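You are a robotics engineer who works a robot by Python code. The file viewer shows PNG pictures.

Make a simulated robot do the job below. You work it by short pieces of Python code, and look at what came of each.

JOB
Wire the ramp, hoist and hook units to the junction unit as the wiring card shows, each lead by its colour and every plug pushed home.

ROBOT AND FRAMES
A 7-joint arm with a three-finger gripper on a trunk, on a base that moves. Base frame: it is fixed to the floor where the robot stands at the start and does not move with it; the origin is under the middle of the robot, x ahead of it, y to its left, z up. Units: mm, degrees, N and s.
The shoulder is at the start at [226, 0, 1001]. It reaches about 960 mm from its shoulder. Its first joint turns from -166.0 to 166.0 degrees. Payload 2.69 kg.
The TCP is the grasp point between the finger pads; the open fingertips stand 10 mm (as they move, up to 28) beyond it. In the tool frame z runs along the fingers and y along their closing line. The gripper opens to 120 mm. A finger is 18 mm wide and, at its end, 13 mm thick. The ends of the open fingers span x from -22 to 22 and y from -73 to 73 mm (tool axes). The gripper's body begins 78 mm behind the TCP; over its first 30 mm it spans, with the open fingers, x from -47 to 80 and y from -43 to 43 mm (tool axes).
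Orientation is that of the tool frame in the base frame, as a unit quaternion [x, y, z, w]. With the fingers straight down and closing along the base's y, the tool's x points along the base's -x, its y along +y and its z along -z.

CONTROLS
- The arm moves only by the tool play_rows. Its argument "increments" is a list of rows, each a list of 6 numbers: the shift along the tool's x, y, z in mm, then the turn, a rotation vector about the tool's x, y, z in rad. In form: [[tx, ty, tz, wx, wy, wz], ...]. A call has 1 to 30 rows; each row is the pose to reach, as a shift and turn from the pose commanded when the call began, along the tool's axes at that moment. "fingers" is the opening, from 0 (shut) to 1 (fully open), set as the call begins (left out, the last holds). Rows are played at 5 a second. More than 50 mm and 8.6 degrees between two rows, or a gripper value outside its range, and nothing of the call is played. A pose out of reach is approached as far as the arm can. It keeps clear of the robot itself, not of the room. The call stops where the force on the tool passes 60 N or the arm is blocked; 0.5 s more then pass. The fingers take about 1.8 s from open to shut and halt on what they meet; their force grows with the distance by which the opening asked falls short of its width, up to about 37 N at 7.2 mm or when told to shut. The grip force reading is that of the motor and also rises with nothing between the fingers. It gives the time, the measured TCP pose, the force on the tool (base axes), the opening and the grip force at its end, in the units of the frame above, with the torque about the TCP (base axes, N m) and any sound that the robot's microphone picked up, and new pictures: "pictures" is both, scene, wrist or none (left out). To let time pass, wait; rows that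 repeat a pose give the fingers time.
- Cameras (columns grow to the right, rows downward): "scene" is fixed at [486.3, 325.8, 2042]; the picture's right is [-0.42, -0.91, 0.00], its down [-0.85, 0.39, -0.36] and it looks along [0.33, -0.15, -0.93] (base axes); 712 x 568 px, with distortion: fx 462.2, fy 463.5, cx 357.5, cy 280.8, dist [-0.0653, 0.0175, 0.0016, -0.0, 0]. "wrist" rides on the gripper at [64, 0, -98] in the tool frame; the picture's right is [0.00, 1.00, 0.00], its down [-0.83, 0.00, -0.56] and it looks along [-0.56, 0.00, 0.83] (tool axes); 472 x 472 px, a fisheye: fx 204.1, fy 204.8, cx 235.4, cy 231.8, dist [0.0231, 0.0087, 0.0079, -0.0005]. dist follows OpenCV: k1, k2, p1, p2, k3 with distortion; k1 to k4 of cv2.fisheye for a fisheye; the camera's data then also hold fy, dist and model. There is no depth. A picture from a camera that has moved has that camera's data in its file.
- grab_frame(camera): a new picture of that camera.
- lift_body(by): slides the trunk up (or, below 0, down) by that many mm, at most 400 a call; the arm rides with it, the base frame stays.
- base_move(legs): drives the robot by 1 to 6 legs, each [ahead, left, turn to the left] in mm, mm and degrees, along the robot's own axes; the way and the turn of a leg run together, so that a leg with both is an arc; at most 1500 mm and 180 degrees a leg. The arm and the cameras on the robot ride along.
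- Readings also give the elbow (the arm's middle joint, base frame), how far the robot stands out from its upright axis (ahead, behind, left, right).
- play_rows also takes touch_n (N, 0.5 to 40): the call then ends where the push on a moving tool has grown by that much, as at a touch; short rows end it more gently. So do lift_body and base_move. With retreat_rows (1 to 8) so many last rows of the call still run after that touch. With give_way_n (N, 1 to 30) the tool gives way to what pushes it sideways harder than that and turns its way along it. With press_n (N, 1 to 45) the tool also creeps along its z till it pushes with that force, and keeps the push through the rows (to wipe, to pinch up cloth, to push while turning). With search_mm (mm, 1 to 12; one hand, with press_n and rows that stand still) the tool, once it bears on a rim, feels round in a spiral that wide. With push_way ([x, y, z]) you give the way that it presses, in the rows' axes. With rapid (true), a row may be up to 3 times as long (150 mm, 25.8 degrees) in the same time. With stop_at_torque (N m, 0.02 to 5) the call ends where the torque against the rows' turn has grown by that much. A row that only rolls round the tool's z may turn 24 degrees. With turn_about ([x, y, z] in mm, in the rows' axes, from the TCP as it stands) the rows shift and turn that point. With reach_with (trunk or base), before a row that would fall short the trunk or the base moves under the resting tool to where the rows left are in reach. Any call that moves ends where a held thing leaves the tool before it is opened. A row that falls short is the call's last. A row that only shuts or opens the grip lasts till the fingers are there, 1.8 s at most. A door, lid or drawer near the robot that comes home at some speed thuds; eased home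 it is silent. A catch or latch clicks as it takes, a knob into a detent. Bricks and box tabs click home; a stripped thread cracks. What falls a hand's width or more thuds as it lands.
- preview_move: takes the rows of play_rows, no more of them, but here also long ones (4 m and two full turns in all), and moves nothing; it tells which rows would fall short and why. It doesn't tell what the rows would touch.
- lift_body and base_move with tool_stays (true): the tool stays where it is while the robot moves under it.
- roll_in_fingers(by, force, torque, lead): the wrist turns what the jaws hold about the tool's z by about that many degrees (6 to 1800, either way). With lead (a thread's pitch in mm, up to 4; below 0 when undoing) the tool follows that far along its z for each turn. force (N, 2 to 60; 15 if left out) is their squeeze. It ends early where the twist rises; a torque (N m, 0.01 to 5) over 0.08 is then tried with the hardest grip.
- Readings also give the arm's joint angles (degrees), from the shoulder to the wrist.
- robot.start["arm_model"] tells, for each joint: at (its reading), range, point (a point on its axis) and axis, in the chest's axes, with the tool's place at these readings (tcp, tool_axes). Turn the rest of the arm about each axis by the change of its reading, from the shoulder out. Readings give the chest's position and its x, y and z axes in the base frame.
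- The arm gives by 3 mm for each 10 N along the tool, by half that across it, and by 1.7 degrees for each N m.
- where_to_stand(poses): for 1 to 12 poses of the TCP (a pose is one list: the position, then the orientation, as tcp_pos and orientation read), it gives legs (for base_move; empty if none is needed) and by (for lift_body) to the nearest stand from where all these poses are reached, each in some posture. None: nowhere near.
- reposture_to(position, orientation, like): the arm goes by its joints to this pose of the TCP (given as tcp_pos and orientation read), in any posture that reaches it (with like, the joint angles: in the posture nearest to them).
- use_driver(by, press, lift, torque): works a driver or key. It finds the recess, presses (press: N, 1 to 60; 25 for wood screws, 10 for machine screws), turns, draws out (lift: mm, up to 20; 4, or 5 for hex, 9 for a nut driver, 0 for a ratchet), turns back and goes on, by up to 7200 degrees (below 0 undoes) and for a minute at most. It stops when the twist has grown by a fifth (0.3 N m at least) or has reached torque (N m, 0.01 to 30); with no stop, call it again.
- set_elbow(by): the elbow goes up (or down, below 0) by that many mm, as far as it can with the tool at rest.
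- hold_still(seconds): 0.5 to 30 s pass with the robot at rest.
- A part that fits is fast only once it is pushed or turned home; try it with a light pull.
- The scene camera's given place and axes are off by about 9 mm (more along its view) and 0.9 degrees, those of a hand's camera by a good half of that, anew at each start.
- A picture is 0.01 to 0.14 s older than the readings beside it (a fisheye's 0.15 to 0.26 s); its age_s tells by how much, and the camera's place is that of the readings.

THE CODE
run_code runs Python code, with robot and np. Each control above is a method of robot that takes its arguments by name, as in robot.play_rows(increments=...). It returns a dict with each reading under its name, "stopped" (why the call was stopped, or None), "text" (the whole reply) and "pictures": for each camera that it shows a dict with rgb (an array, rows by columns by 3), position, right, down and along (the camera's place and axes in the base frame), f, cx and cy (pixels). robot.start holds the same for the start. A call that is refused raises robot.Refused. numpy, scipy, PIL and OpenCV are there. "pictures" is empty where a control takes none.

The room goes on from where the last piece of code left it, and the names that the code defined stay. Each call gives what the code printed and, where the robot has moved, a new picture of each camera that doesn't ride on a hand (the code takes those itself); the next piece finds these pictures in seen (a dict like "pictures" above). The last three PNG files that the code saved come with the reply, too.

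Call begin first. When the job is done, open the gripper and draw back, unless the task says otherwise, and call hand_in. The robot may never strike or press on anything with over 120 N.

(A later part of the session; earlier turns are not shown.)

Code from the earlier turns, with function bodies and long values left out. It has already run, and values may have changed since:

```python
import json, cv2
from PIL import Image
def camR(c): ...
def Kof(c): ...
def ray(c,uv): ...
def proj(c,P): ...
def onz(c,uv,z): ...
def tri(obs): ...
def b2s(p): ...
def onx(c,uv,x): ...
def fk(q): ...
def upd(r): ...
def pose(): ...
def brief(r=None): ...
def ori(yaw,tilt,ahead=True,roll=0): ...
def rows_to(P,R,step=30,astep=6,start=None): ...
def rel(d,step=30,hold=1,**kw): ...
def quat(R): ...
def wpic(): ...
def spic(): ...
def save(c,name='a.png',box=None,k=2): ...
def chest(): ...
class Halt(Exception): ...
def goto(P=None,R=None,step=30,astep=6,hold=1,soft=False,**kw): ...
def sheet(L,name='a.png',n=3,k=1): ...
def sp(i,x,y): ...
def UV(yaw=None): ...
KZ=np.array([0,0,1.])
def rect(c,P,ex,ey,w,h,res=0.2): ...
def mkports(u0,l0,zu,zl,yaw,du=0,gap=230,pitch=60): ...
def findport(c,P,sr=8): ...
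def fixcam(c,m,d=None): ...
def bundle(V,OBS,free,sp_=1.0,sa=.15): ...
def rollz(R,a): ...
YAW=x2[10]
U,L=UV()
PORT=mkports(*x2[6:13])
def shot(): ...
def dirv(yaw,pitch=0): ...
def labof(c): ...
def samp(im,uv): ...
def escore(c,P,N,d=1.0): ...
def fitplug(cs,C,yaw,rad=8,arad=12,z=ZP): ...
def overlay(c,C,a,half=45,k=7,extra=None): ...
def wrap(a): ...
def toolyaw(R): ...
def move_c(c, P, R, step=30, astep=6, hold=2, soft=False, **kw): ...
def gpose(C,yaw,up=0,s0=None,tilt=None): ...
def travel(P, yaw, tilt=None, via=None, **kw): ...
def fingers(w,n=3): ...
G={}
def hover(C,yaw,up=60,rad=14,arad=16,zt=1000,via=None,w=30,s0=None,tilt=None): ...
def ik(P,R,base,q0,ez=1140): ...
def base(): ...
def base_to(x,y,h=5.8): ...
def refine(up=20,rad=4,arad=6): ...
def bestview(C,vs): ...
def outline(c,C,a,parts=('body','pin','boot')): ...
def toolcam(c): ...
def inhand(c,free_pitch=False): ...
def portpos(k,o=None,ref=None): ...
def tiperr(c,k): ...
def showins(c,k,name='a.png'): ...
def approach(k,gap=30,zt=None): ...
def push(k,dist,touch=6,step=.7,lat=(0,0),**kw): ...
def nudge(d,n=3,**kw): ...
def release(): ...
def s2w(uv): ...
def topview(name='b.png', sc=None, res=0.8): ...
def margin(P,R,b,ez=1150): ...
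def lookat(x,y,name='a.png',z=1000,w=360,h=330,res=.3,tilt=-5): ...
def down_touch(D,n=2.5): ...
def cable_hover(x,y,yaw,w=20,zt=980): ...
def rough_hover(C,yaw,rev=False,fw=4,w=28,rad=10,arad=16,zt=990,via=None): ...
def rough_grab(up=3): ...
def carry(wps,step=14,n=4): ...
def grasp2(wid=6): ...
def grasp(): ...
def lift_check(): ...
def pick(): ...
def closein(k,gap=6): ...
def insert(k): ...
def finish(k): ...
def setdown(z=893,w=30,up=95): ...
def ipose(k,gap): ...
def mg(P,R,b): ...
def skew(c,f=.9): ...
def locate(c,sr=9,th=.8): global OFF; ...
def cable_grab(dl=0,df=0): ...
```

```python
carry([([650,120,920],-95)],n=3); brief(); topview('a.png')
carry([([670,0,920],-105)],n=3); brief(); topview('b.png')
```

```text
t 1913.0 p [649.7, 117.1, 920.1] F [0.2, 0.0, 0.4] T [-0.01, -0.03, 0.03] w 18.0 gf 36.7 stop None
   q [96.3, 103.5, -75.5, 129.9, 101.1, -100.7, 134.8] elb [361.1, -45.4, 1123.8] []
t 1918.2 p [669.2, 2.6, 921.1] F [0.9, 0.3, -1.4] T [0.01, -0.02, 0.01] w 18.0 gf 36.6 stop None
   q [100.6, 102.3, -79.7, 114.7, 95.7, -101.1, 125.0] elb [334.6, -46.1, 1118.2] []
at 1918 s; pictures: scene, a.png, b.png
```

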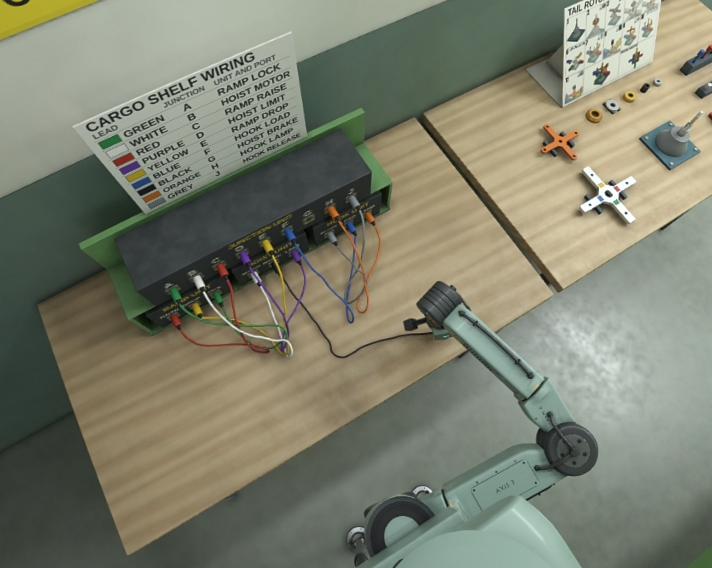

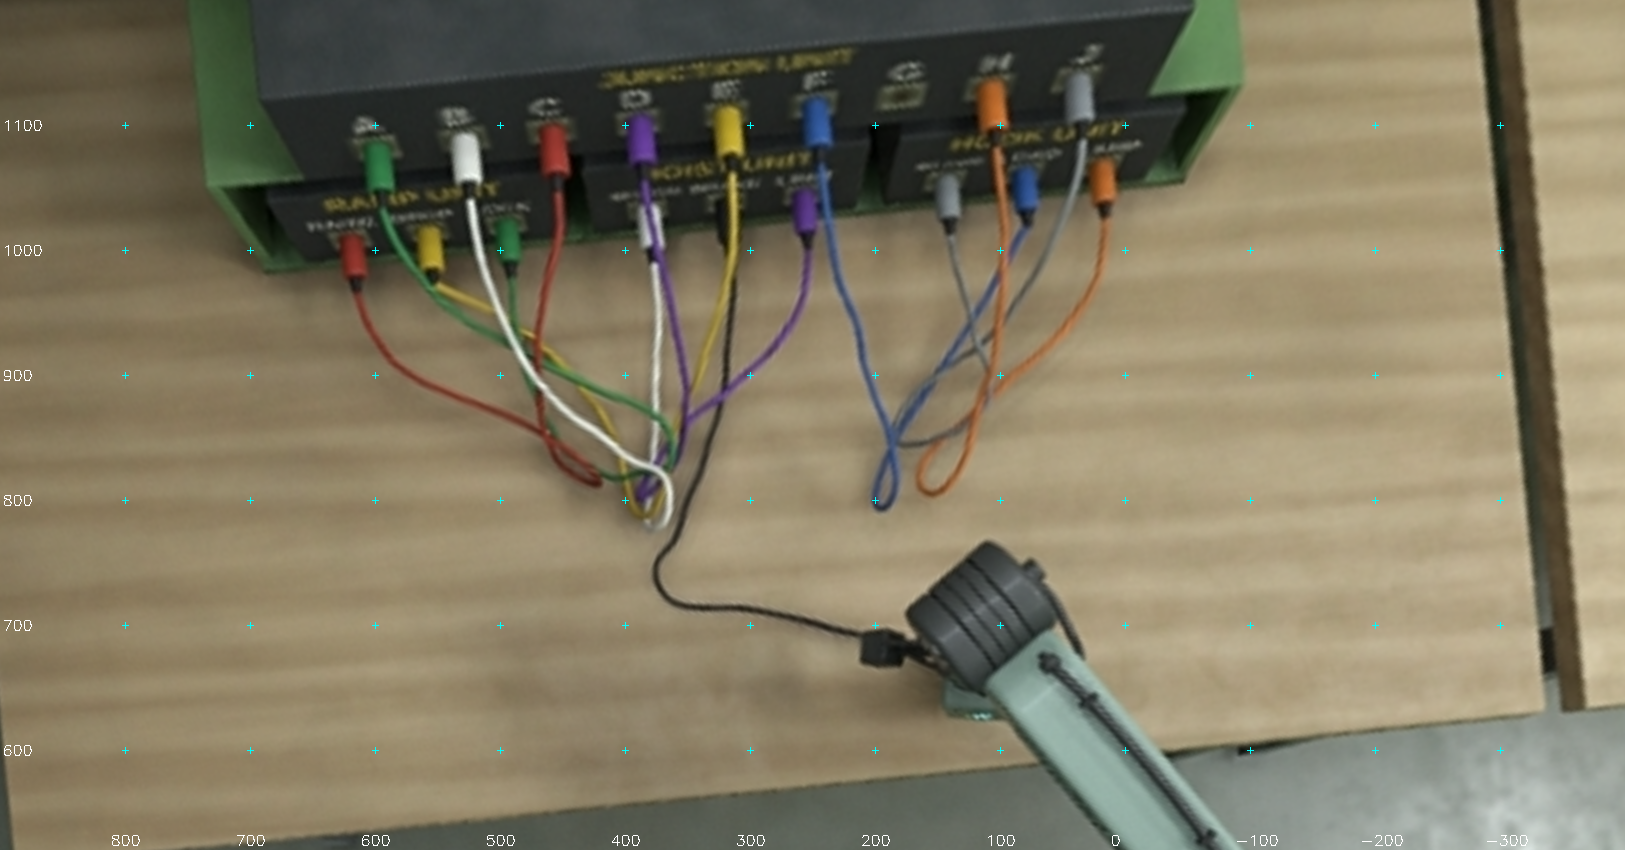

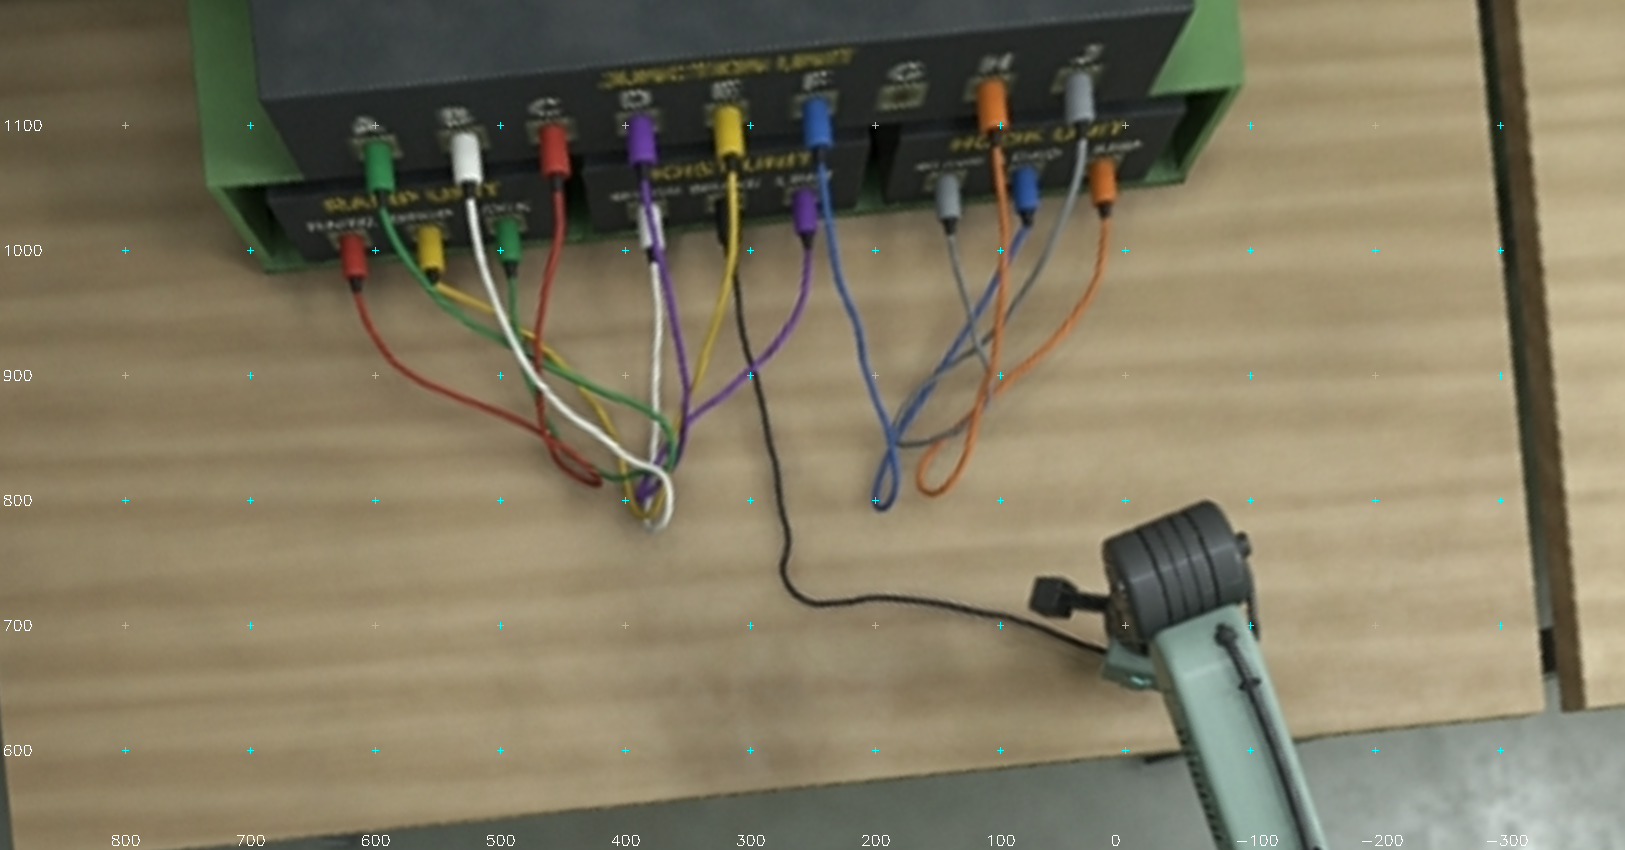

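```python
carry([([690,90,1020],-85),([730,185,1090],-30),([760,190,1095],YAW)])
b=base(); a=np.radians(b[2]); d=np.array([165-b[0],170-b[1]])
r=upd(robot.base_move(legs=[[float(d@[np.cos(a),np.sin(a)]),float(d@[-np.sin(a),np.cos(a)]),0.0]],tool_stays=True)); print(base(),r['stopped']); brief()
carry([([890,185,1095,12],YAW)])
approach('G'); C_,a_,im_=inhand(G['c']); Image.fromarray(im_).save('c.png')
```

```text
[165.3 172.4   5.4] None
t 1935.2 p [761.8, 188.8, 1095.5] F [-0.4, 0.0, 0.1] T [-0.03, -0.03, -0.02] w 18.0 gf 36.4 stop None
   q [75.0, 112.9, -53.4, 117.5, 118.8, -100.6, 53.4] elb [529.2, -100.8, 1191.9] []
ports [('G', 0.98)] OFF [-0.08  0.68 -0.2  -0.05] res 0.1
ports [('G', 0.96)] OFF [-0.11 -0.31 -0.2  -0.05] res 0.1
tip err [-31.31  -0.94   0.27   0.11  -0.09]
t 1944.4 p [955.6, 191.3, 1060.8] F [-0.9, 1.0, -0.3] T [0.04, 0.03, 0.03] w 18.0 gf 36.9 stop None
   q [52.7, 111.3, -73.8, 85.3, 103.3, -97.3, 36.6] elb [637.7, -24.2, 1178.1] []
in hand ds,dy,dyaw [-0.47 -0.4  -1.64] score 2.7
at 1944 s; pictures: scene, a.png, c.png
```

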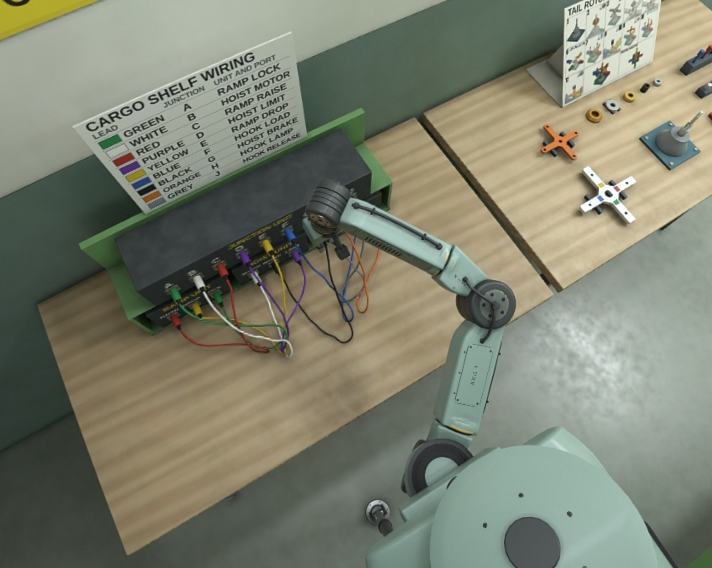

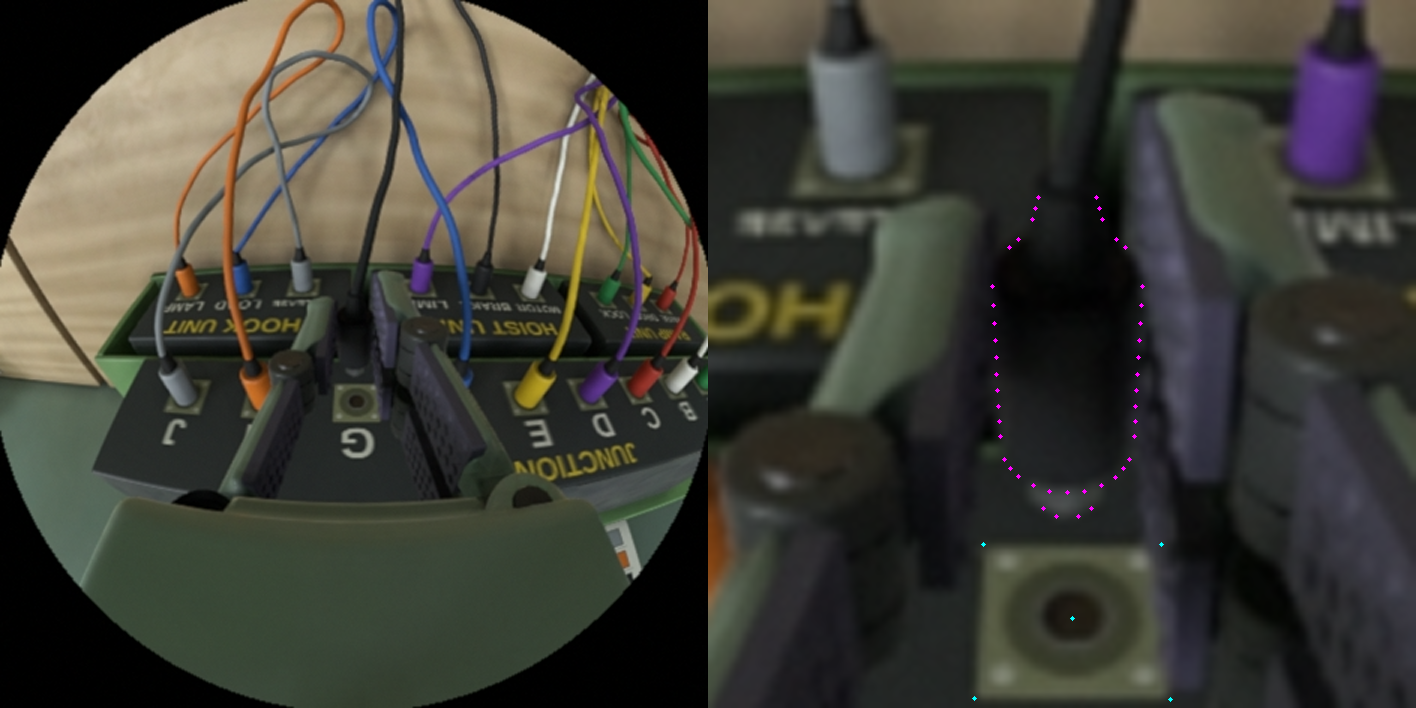

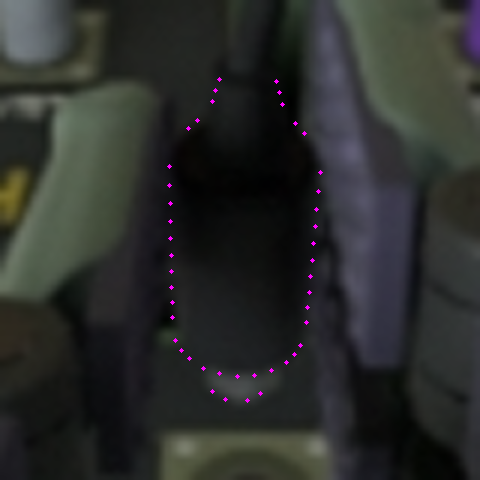

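```python
move_c(G['c'],*ipose('G',24),step=5,touch_n=4); c=shot(); ok=locate(c,3); G['c']=c; print(tiperr(c,'G'))
insert('G'); brief()
```

```text
ports [('G', 0.95)] OFF [ 0.3  -1.33  0.16 -0.05] res 0.2
[-23.55   0.12   1.     0.04  -0.19]
no ports seen
tip err [-6.9   1.4   1.05  0.1   0.1 ]
push F(u,l,z) [-1.9  2.1 -0.5] | []
seated [11.6   1.44 -0.14 -0.13 -1.26] snap True T [-0.02, 0.42, 0.05]
depth:force 2.9:-3,3,-1 z60| 3.3:-4,2,-1 z60| 3.5:-6,2,-0 z60| 6.3:-5,2,0 z60| 6.5:-7,-0,-0 z60| 7.6:-9,-0,-1 z60| 6.4:-11,1,1 z60| 8.4:-13,1,1 z60| 12.2:-10,0,-0 z60*| 11.6:-10,1,-0 z60| 12.0:-12,2,-1 z60| 12.0:-15,0,-1 z60| 12.4:-18,1,-1 z61| 12.4:-21,-0,-1 z61| 12.4:-7,-0,-1 z61| 12.4:-5,-0,-0 z60| 13.4:-3,-2,-0 z59| 13.5:3,-2,-0 z59| 13.5:3,-1,0 z59|
t 1966.7 p [998.9, 197.1, 1058.6] F [0.1, -0.5, -0.6] T [-0.01, 0.0, 0.02] w 29.0 gf 0.0 stop None
   q [46.2, 110.9, -76.5, 75.0, 101.1, -97.3, 32.5] elb [665.9, 2.0, 1168.9] []
no ports seen
t 1969.8 p [959.1, 195.2, 1111.4] F [-0.3, 0.7, -0.8] T [0.0, -0.02, 0.01] w 29.0 gf 0.1 stop None
   q [50.1, 115.5, -72.2, 78.0, 105.9, -101.0, 34.2] elb [642.8, -9.1, 1198.4] []
at 1970 s; pictures: scene, a.png
```

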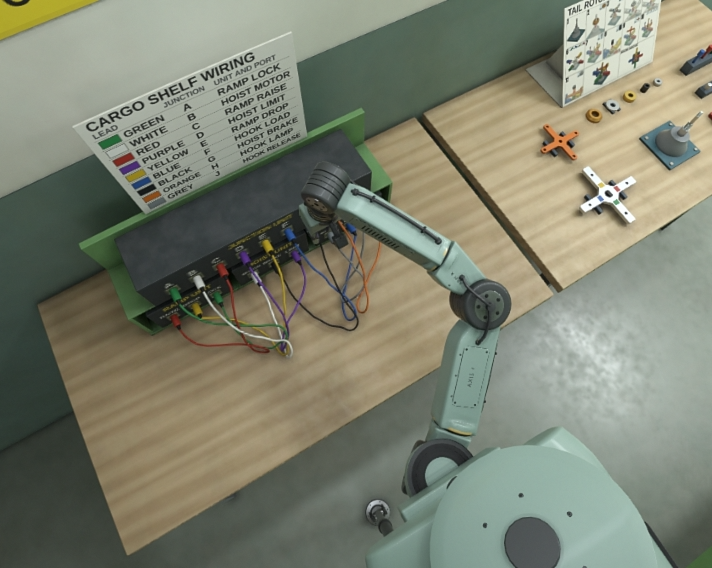

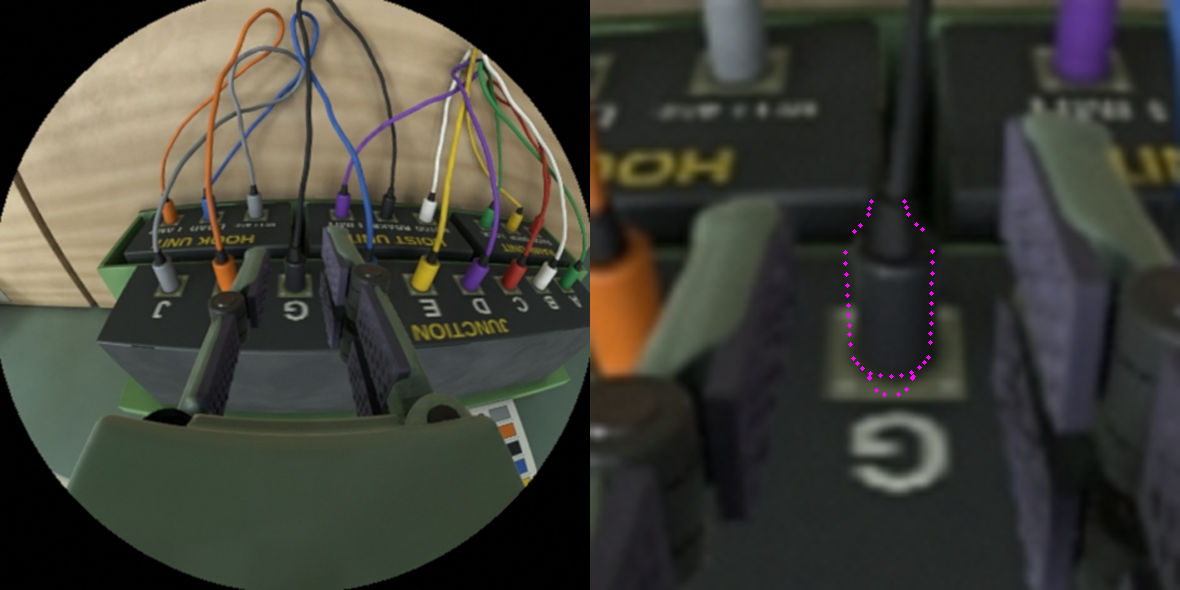

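```python
print({k:np.round(portpos(k)) for k in PORT})
travel([900,200,1150],YAW,tilt=5,fingers=1)
ims=[]
for k in ('H','E'):
    P=portpos(k)-U*125; P[2]=1120
    travel(P,YAW,tilt=5); goto(P,hold=3); c=shot()
    Cc=portpos(k).copy(); Cc[2]=1000
    ims.append(rect(c,Cc,-L,-KZ,330,300,.45))
Image.fromarray(np.hstack(ims[::-1])).save('a.png'); brief()
```

```text
{'A': array([ 994.,  557., 1037.]), 'B': array([1000.,  498., 1037.]), 'C': array([1006.,  438., 1037.]), 'D': array([1012.,  378., 1037.]), 'E': array([1018.,  318., 1037.]), 'F': array([1024.,  259., 1037.]), 'G': array([1030.,  199., 1037.]), 'H': array([1036.,  139., 1037.]), 'J': array([1042.,   80., 1037.]), 'RAISE': array([990., 607., 909.]), 'DROP': array([996., 547., 909.]), 'LOCK': array([1002.,  488.,  909.]), 'MOTOR': array([1013.,  378.,  909.]), 'BRAKE': array([1018.,  318.,  909.]), 'LIMIT': array([1024.,  259.,  909.]), 'RELEASE': array([1035.,  149.,  909.]), 'LOAD': array([1041.,   90.,  909.]), 'LAMP': array([1047.,   30.,  909.])}
t 1976.8 p [894.0, 305.3, 1120.2] F [0.0, -0.4, 0.0] T [0.01, 0.01, 0.0] w 120.3 gf 0.0 stop None
   q [40.7, 119.6, -72.7, 82.1, 114.5, -105.8, 49.0] elb [663.0, 45.0, 1221.9] []
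at 1977 s; pictures: scene, a.png
```

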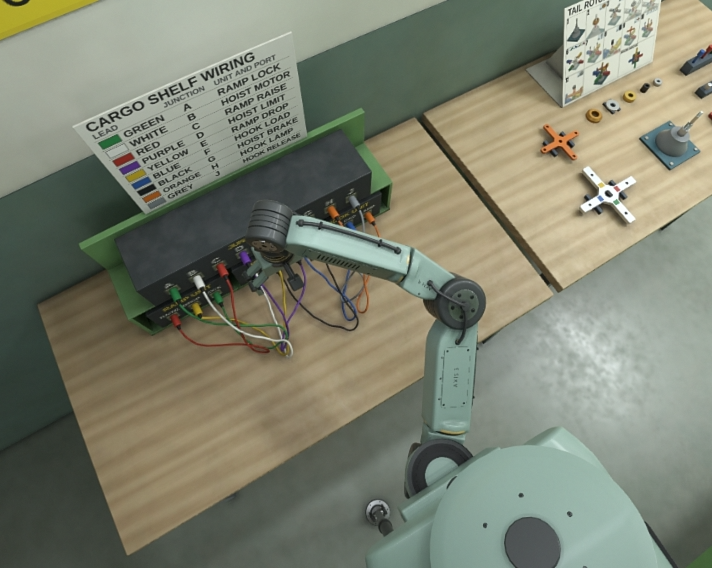

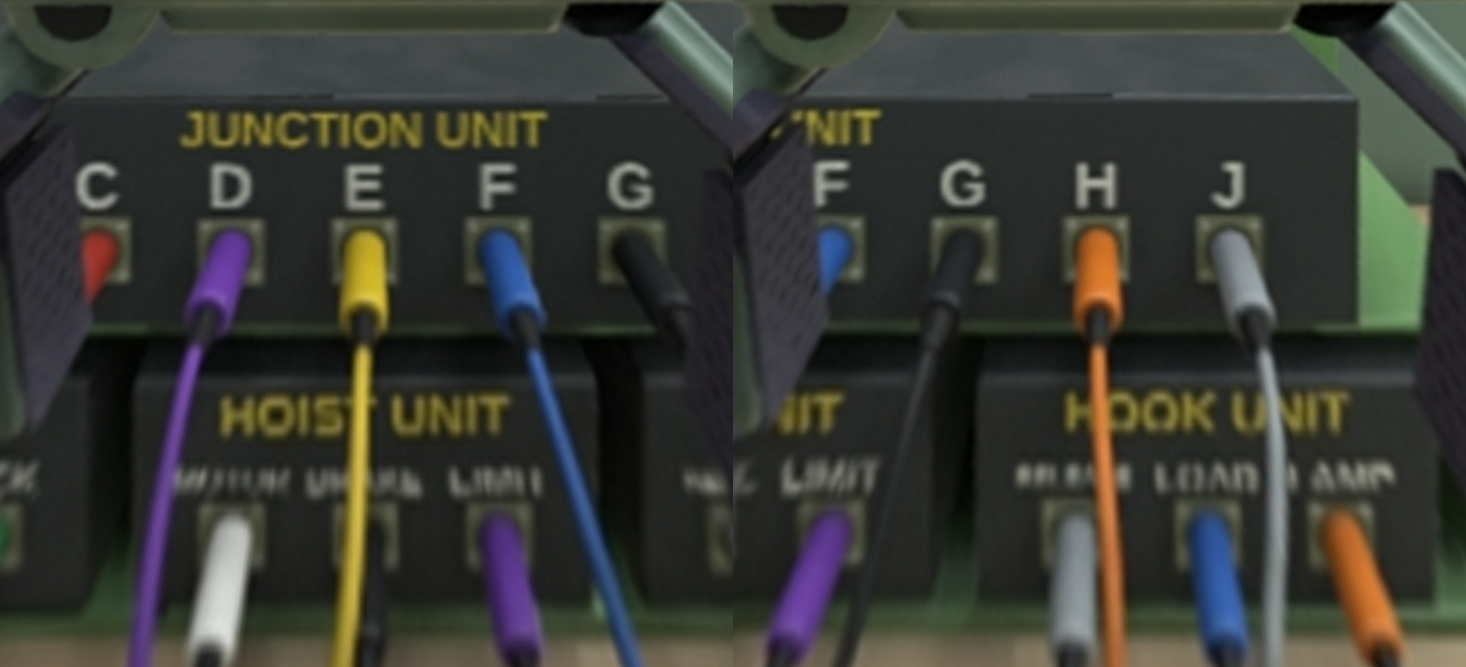

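```python
p,_=pose(); travel([p[0],p[1],1130],YAW+180,tilt=0,via=180); brief()
V={}
def topdown(k,dl=0,z=1080,back=82):
    P=portpos(k)-U*back+L*dl; P[2]=z
    p0,_=pose(); travel([P[0],P[1],max(z,p0[2])],YAW+180,tilt=0,touch_n=4); goto(P,ori(YAW+180,0,False),hold=3,touch_n=4); c=shot(); V[k]=c; return c
c=topdown('D'); brief()
im=rect(c,portpos('D')-U*30,-L,-U,210,110,.15)
Image.fromarray(im).save('a.png'); save(c,'b.png')
```

```text
t 1984.1 p [893.5, 305.0, 1129.3] F [0.9, -0.3, 0.2] T [0.01, -0.01, 0.01] w 120.3 gf 0.1 stop None
   q [35.5, 115.3, -68.9, 75.6, 111.5, -115.2, -131.1] elb [685.1, 62.2, 1200.6] []
t 1990.7 p [930.5, 369.5, 1081.3] F [0.5, -0.5, -0.2] T [0.02, 0.0, -0.02] w 120.3 gf 0.0 stop None
   q [25.0, 112.1, -75.2, 68.7, 106.7, -110.9, -130.3] elb [713.6, 114.1, 1181.1] []
at 1991 s; pictures: scene, a.png, b.png
```

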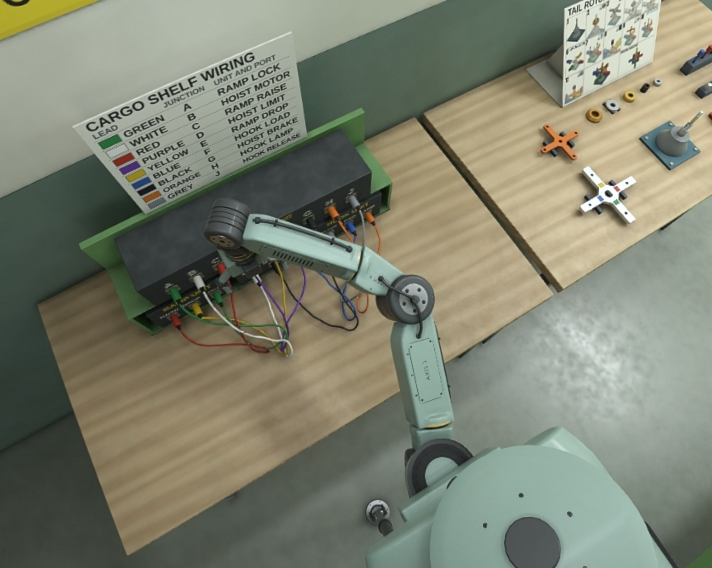

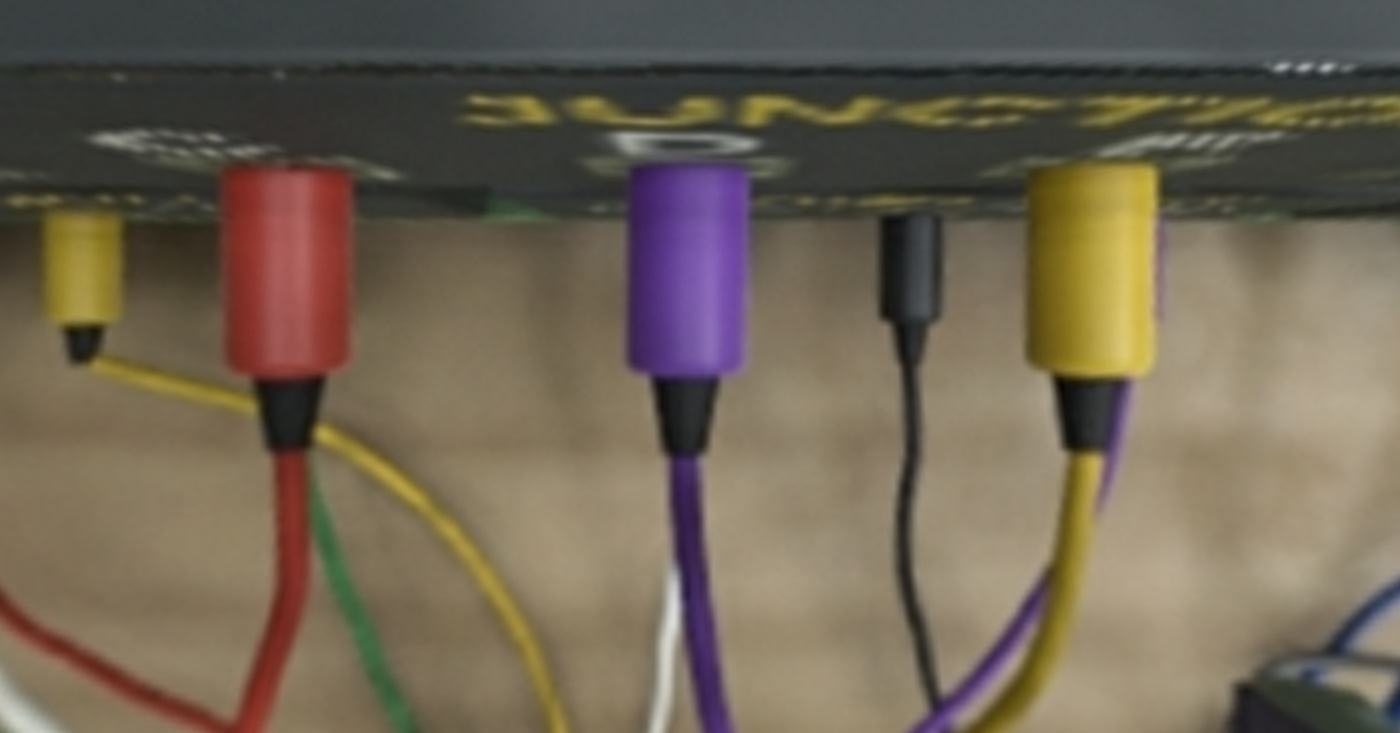

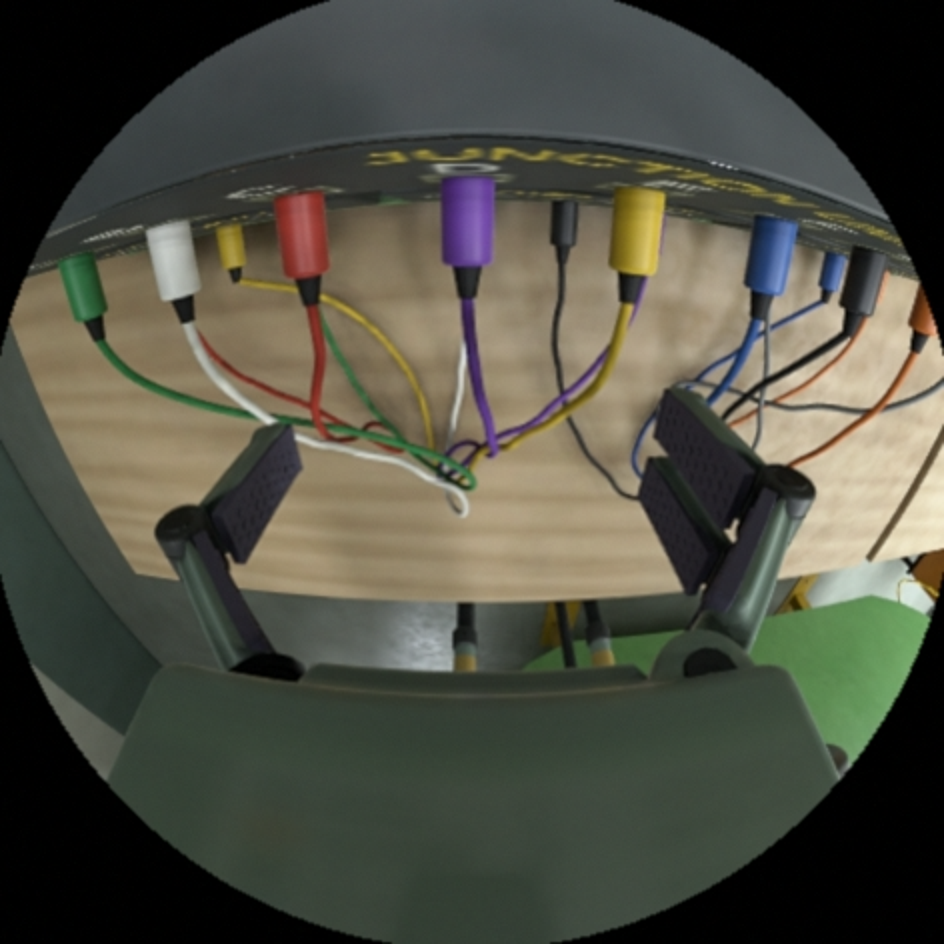

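```python
out=[]
for k,dl in (('B',28),('E',30),('G',30),('H',-10)):
    c=topdown(k,dl); brief()
    out.append(rect(c,portpos(k)+L*dl-U*22,-L,-U,250,62,.17))
Image.fromarray(np.vstack(out[:2])).save('a.png'); Image.fromarray(np.vstack(out[2:])).save('b.png')
```

```text
t 1998.6 p [916.7, 516.7, 1081.0] F [-0.1, 0.6, -0.3] T [0.01, 0.02, -0.02] w 120.3 gf 0.0 stop None
   q [2.3, 113.1, -81.2, 52.0, 104.0, -110.6, -126.6] elb [715.3, 244.1, 1182.6] []
t 2007.6 p [934.4, 341.1, 1079.7] F [-1.0, -0.2, -0.1] T [0.01, 0.01, -0.04] w 120.3 gf 0.1 stop None
   q [28.6, 111.8, -74.4, 70.6, 106.3, -111.0, -132.2] elb [711.5, 93.0, 1173.9] []
t 2014.3 p [944.6, 221.4, 1079.4] F [-0.2, -0.5, -1.2] T [-0.05, -0.04, -0.01] w 120.3 gf 0.1 stop None
   q [41.6, 109.9, -71.5, 73.0, 104.7, -112.4, -143.1] elb [681.1, 20.7, 1169.4] []
t 2020.3 p [956.7, 121.2, 1079.6] F [-0.3, -0.3, -0.8] T [0.01, -0.01, 0.02] w 120.3 gf 0.1 stop None
   q [48.8, 109.4, -71.5, 68.2, 102.0, -113.8, -155.7] elb [658.8, -12.5, 1162.8] []
at 2020 s; pictures: scene, a.png, b.png
```

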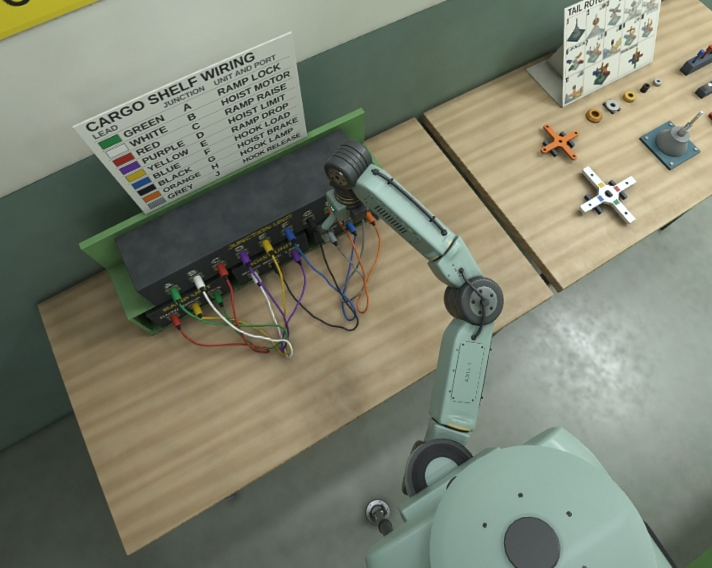

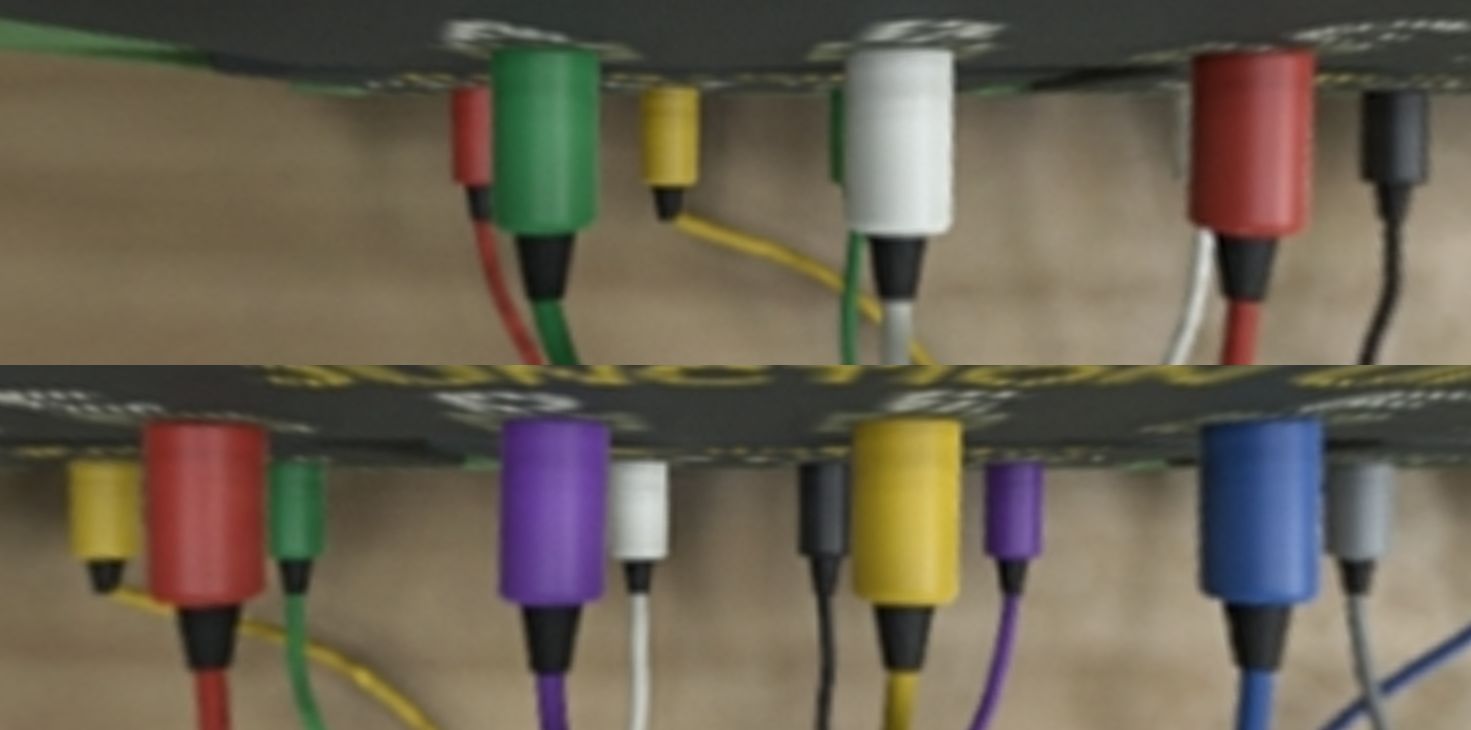

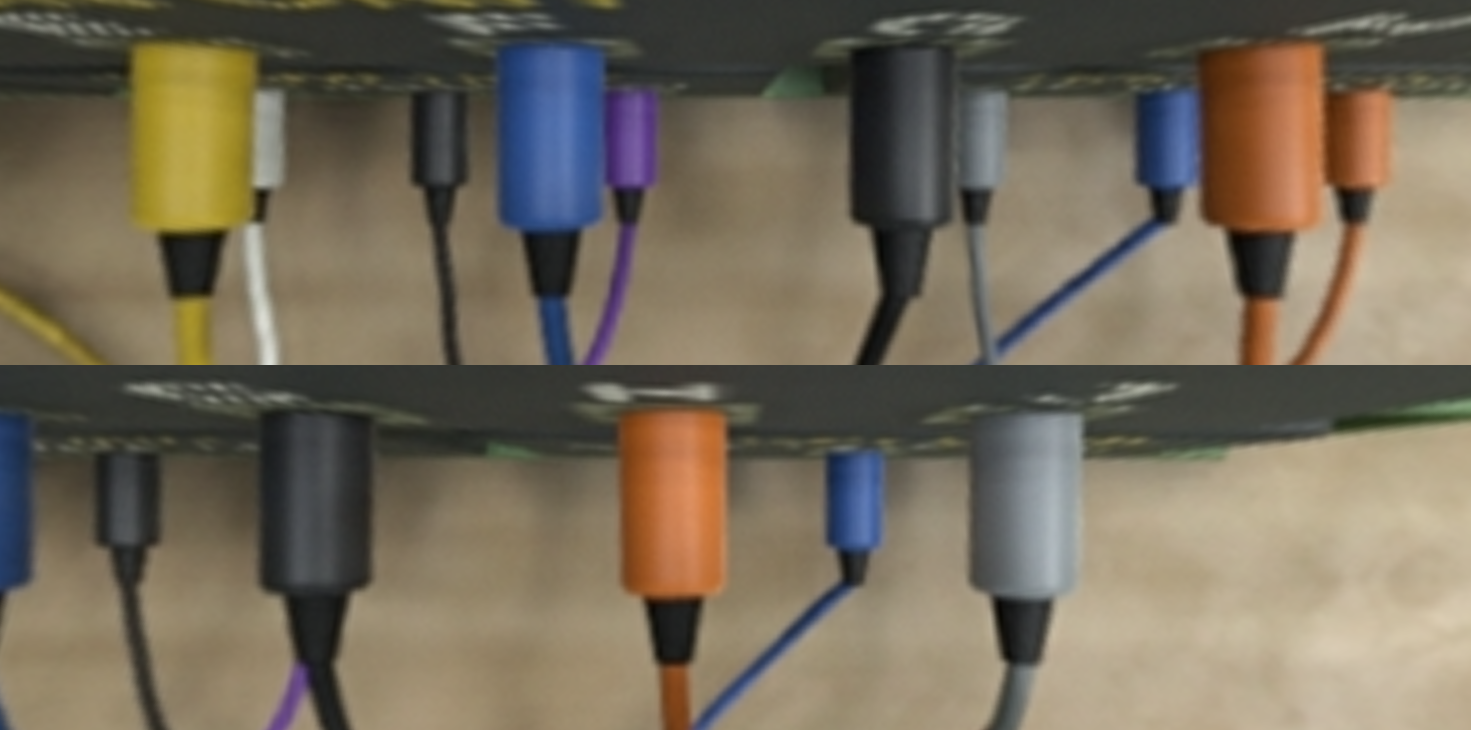

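```python
p,_=pose(); goto([p[0]-40,p[1],1150]); travel([850,200,1150],YAW,tilt=5,via=-180)
P=portpos('B')-U*190+L*30; P[2]=1110
travel(P,YAW,tilt=15); goto(P,hold=3); c=shot(); brief()
Cc=portpos('B')+L*20; Cc[2]=990
Image.fromarray(rect(c,Cc,-L,-KZ,330,260,.35)).save('a.png')
travel([720,300,1180],YAW,tilt=0)
b=base(); base_to(b[0]-130,b[1]-40); brief()
sc=spic(); s0=robot.start['pictures']['scene']['rgb']
Image.fromarray(np.hstack([s0,sc['rgb']])).save('b.png')
Image.fromarray(cv2.resize(sc['rgb'][20:380,60:420],None,fx=3.2,fy=3.2,interpolation=cv2.INTER_CUBIC)).save('c.png')
```

```text
t 2032.5 p [807.4, 509.5, 1108.7] F [0.1, 0.3, 0.7] T [0.02, -0.03, -0.03] w 120.3 gf 0.0 stop None
   q [17.3, 119.3, -71.5, 89.6, 105.5, -103.3, 77.2] elb [699.2, 160.8, 1218.6] []
base [ 35.5 125.6   6.1] None
t 2036.3 p [589.2, 263.9, 1181.3] F [-1.2, 0.0, 0.5] T [0.02, 0.01, -0.02] w 120.3 gf 0.1 stop None
   q [51.4, 121.0, -51.4, 100.6, 132.2, -115.5, 69.8] elb [489.2, -37.1, 1239.0] []
at 2036 s; pictures: scene, a.png, b.png, c.png
```

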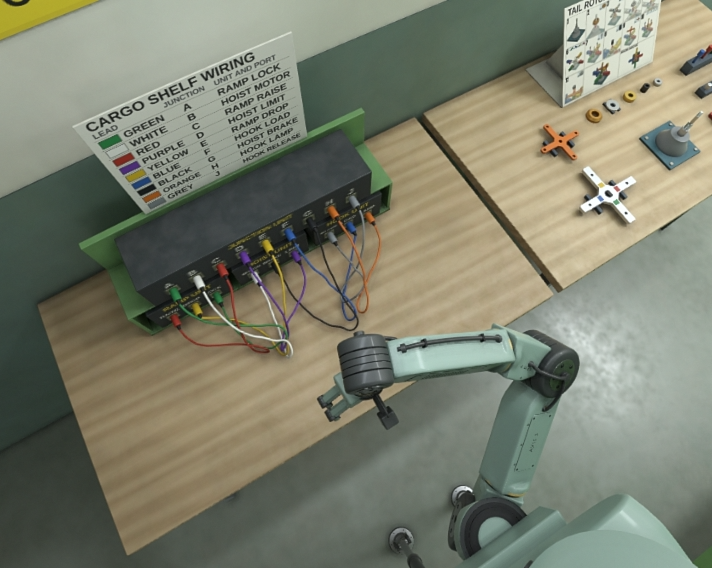

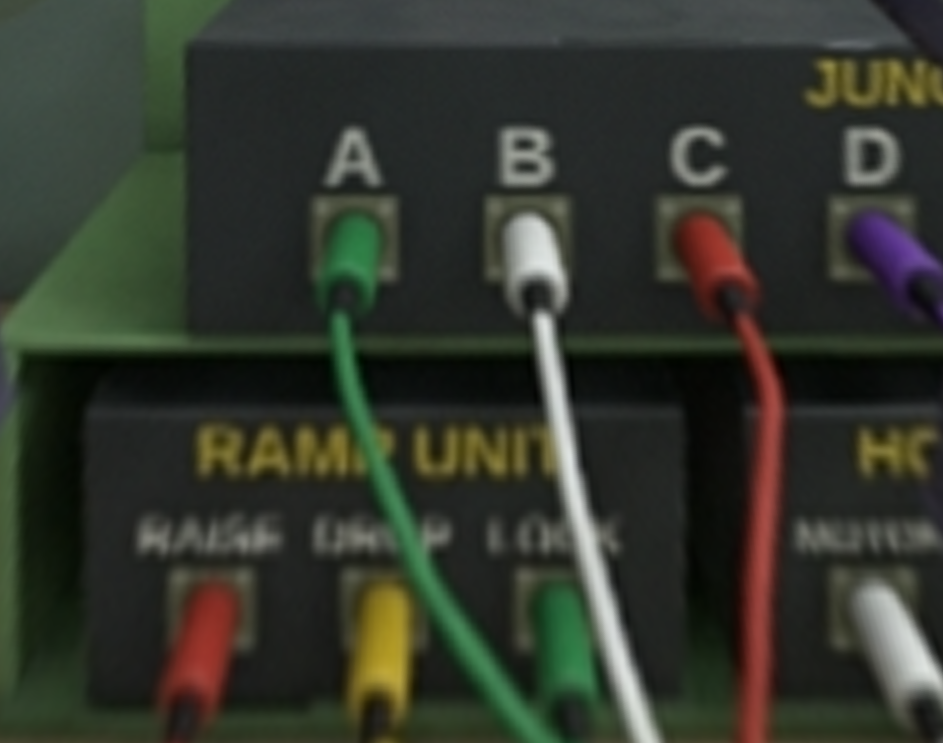

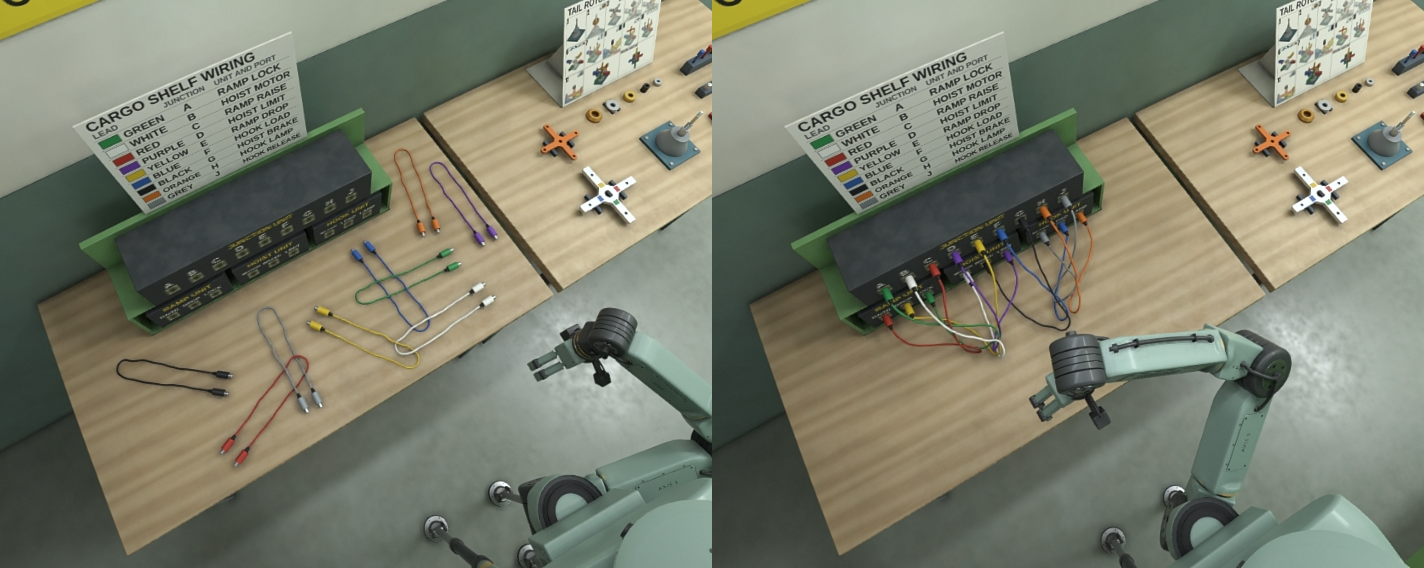

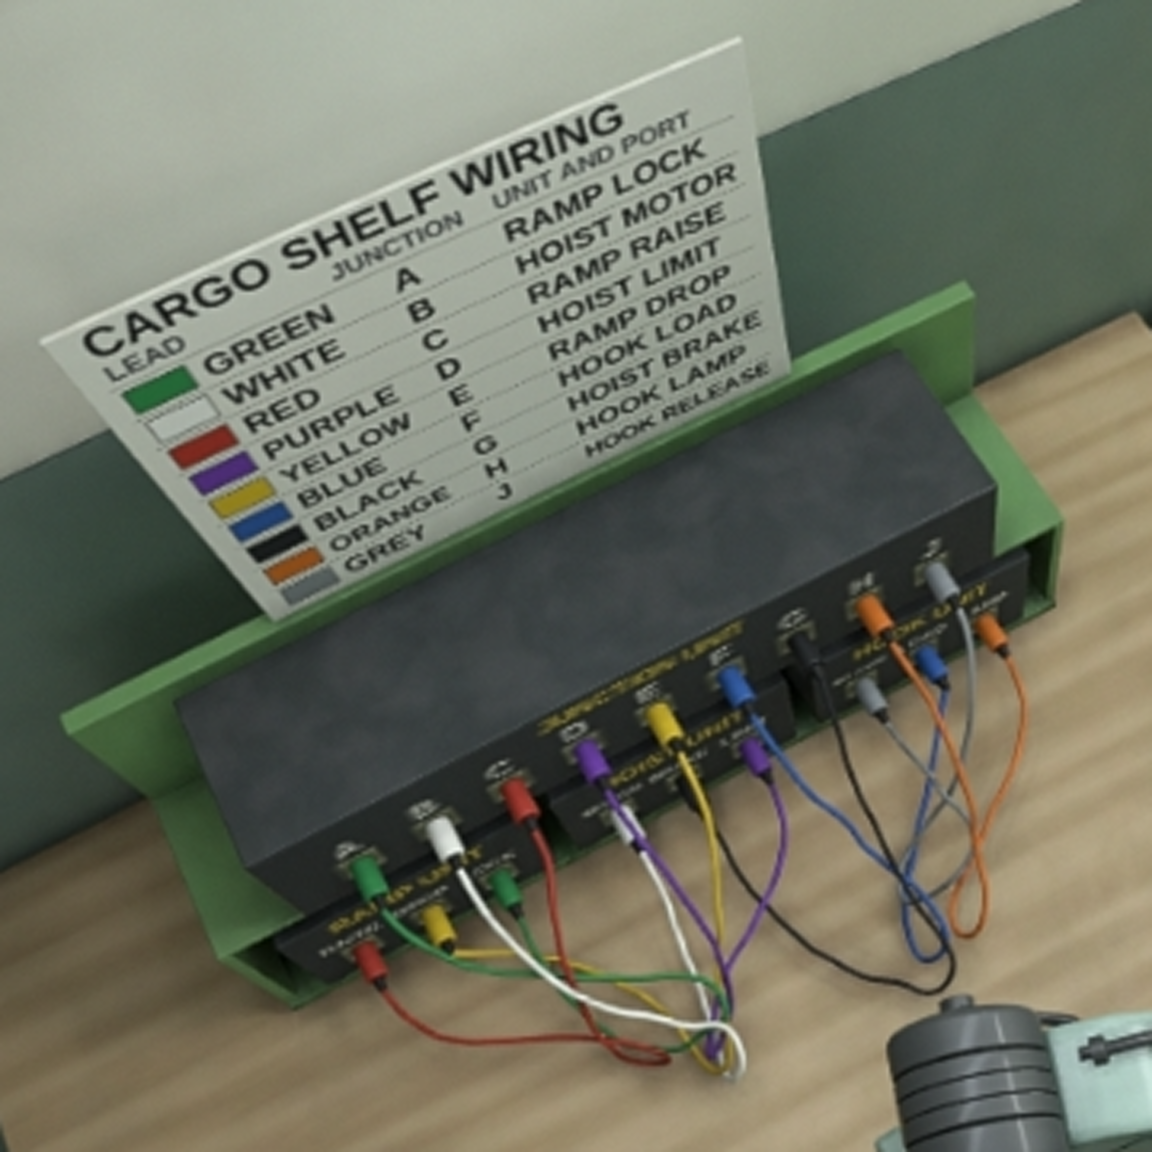

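Request:
hand_in()

```text
Handed in.
```

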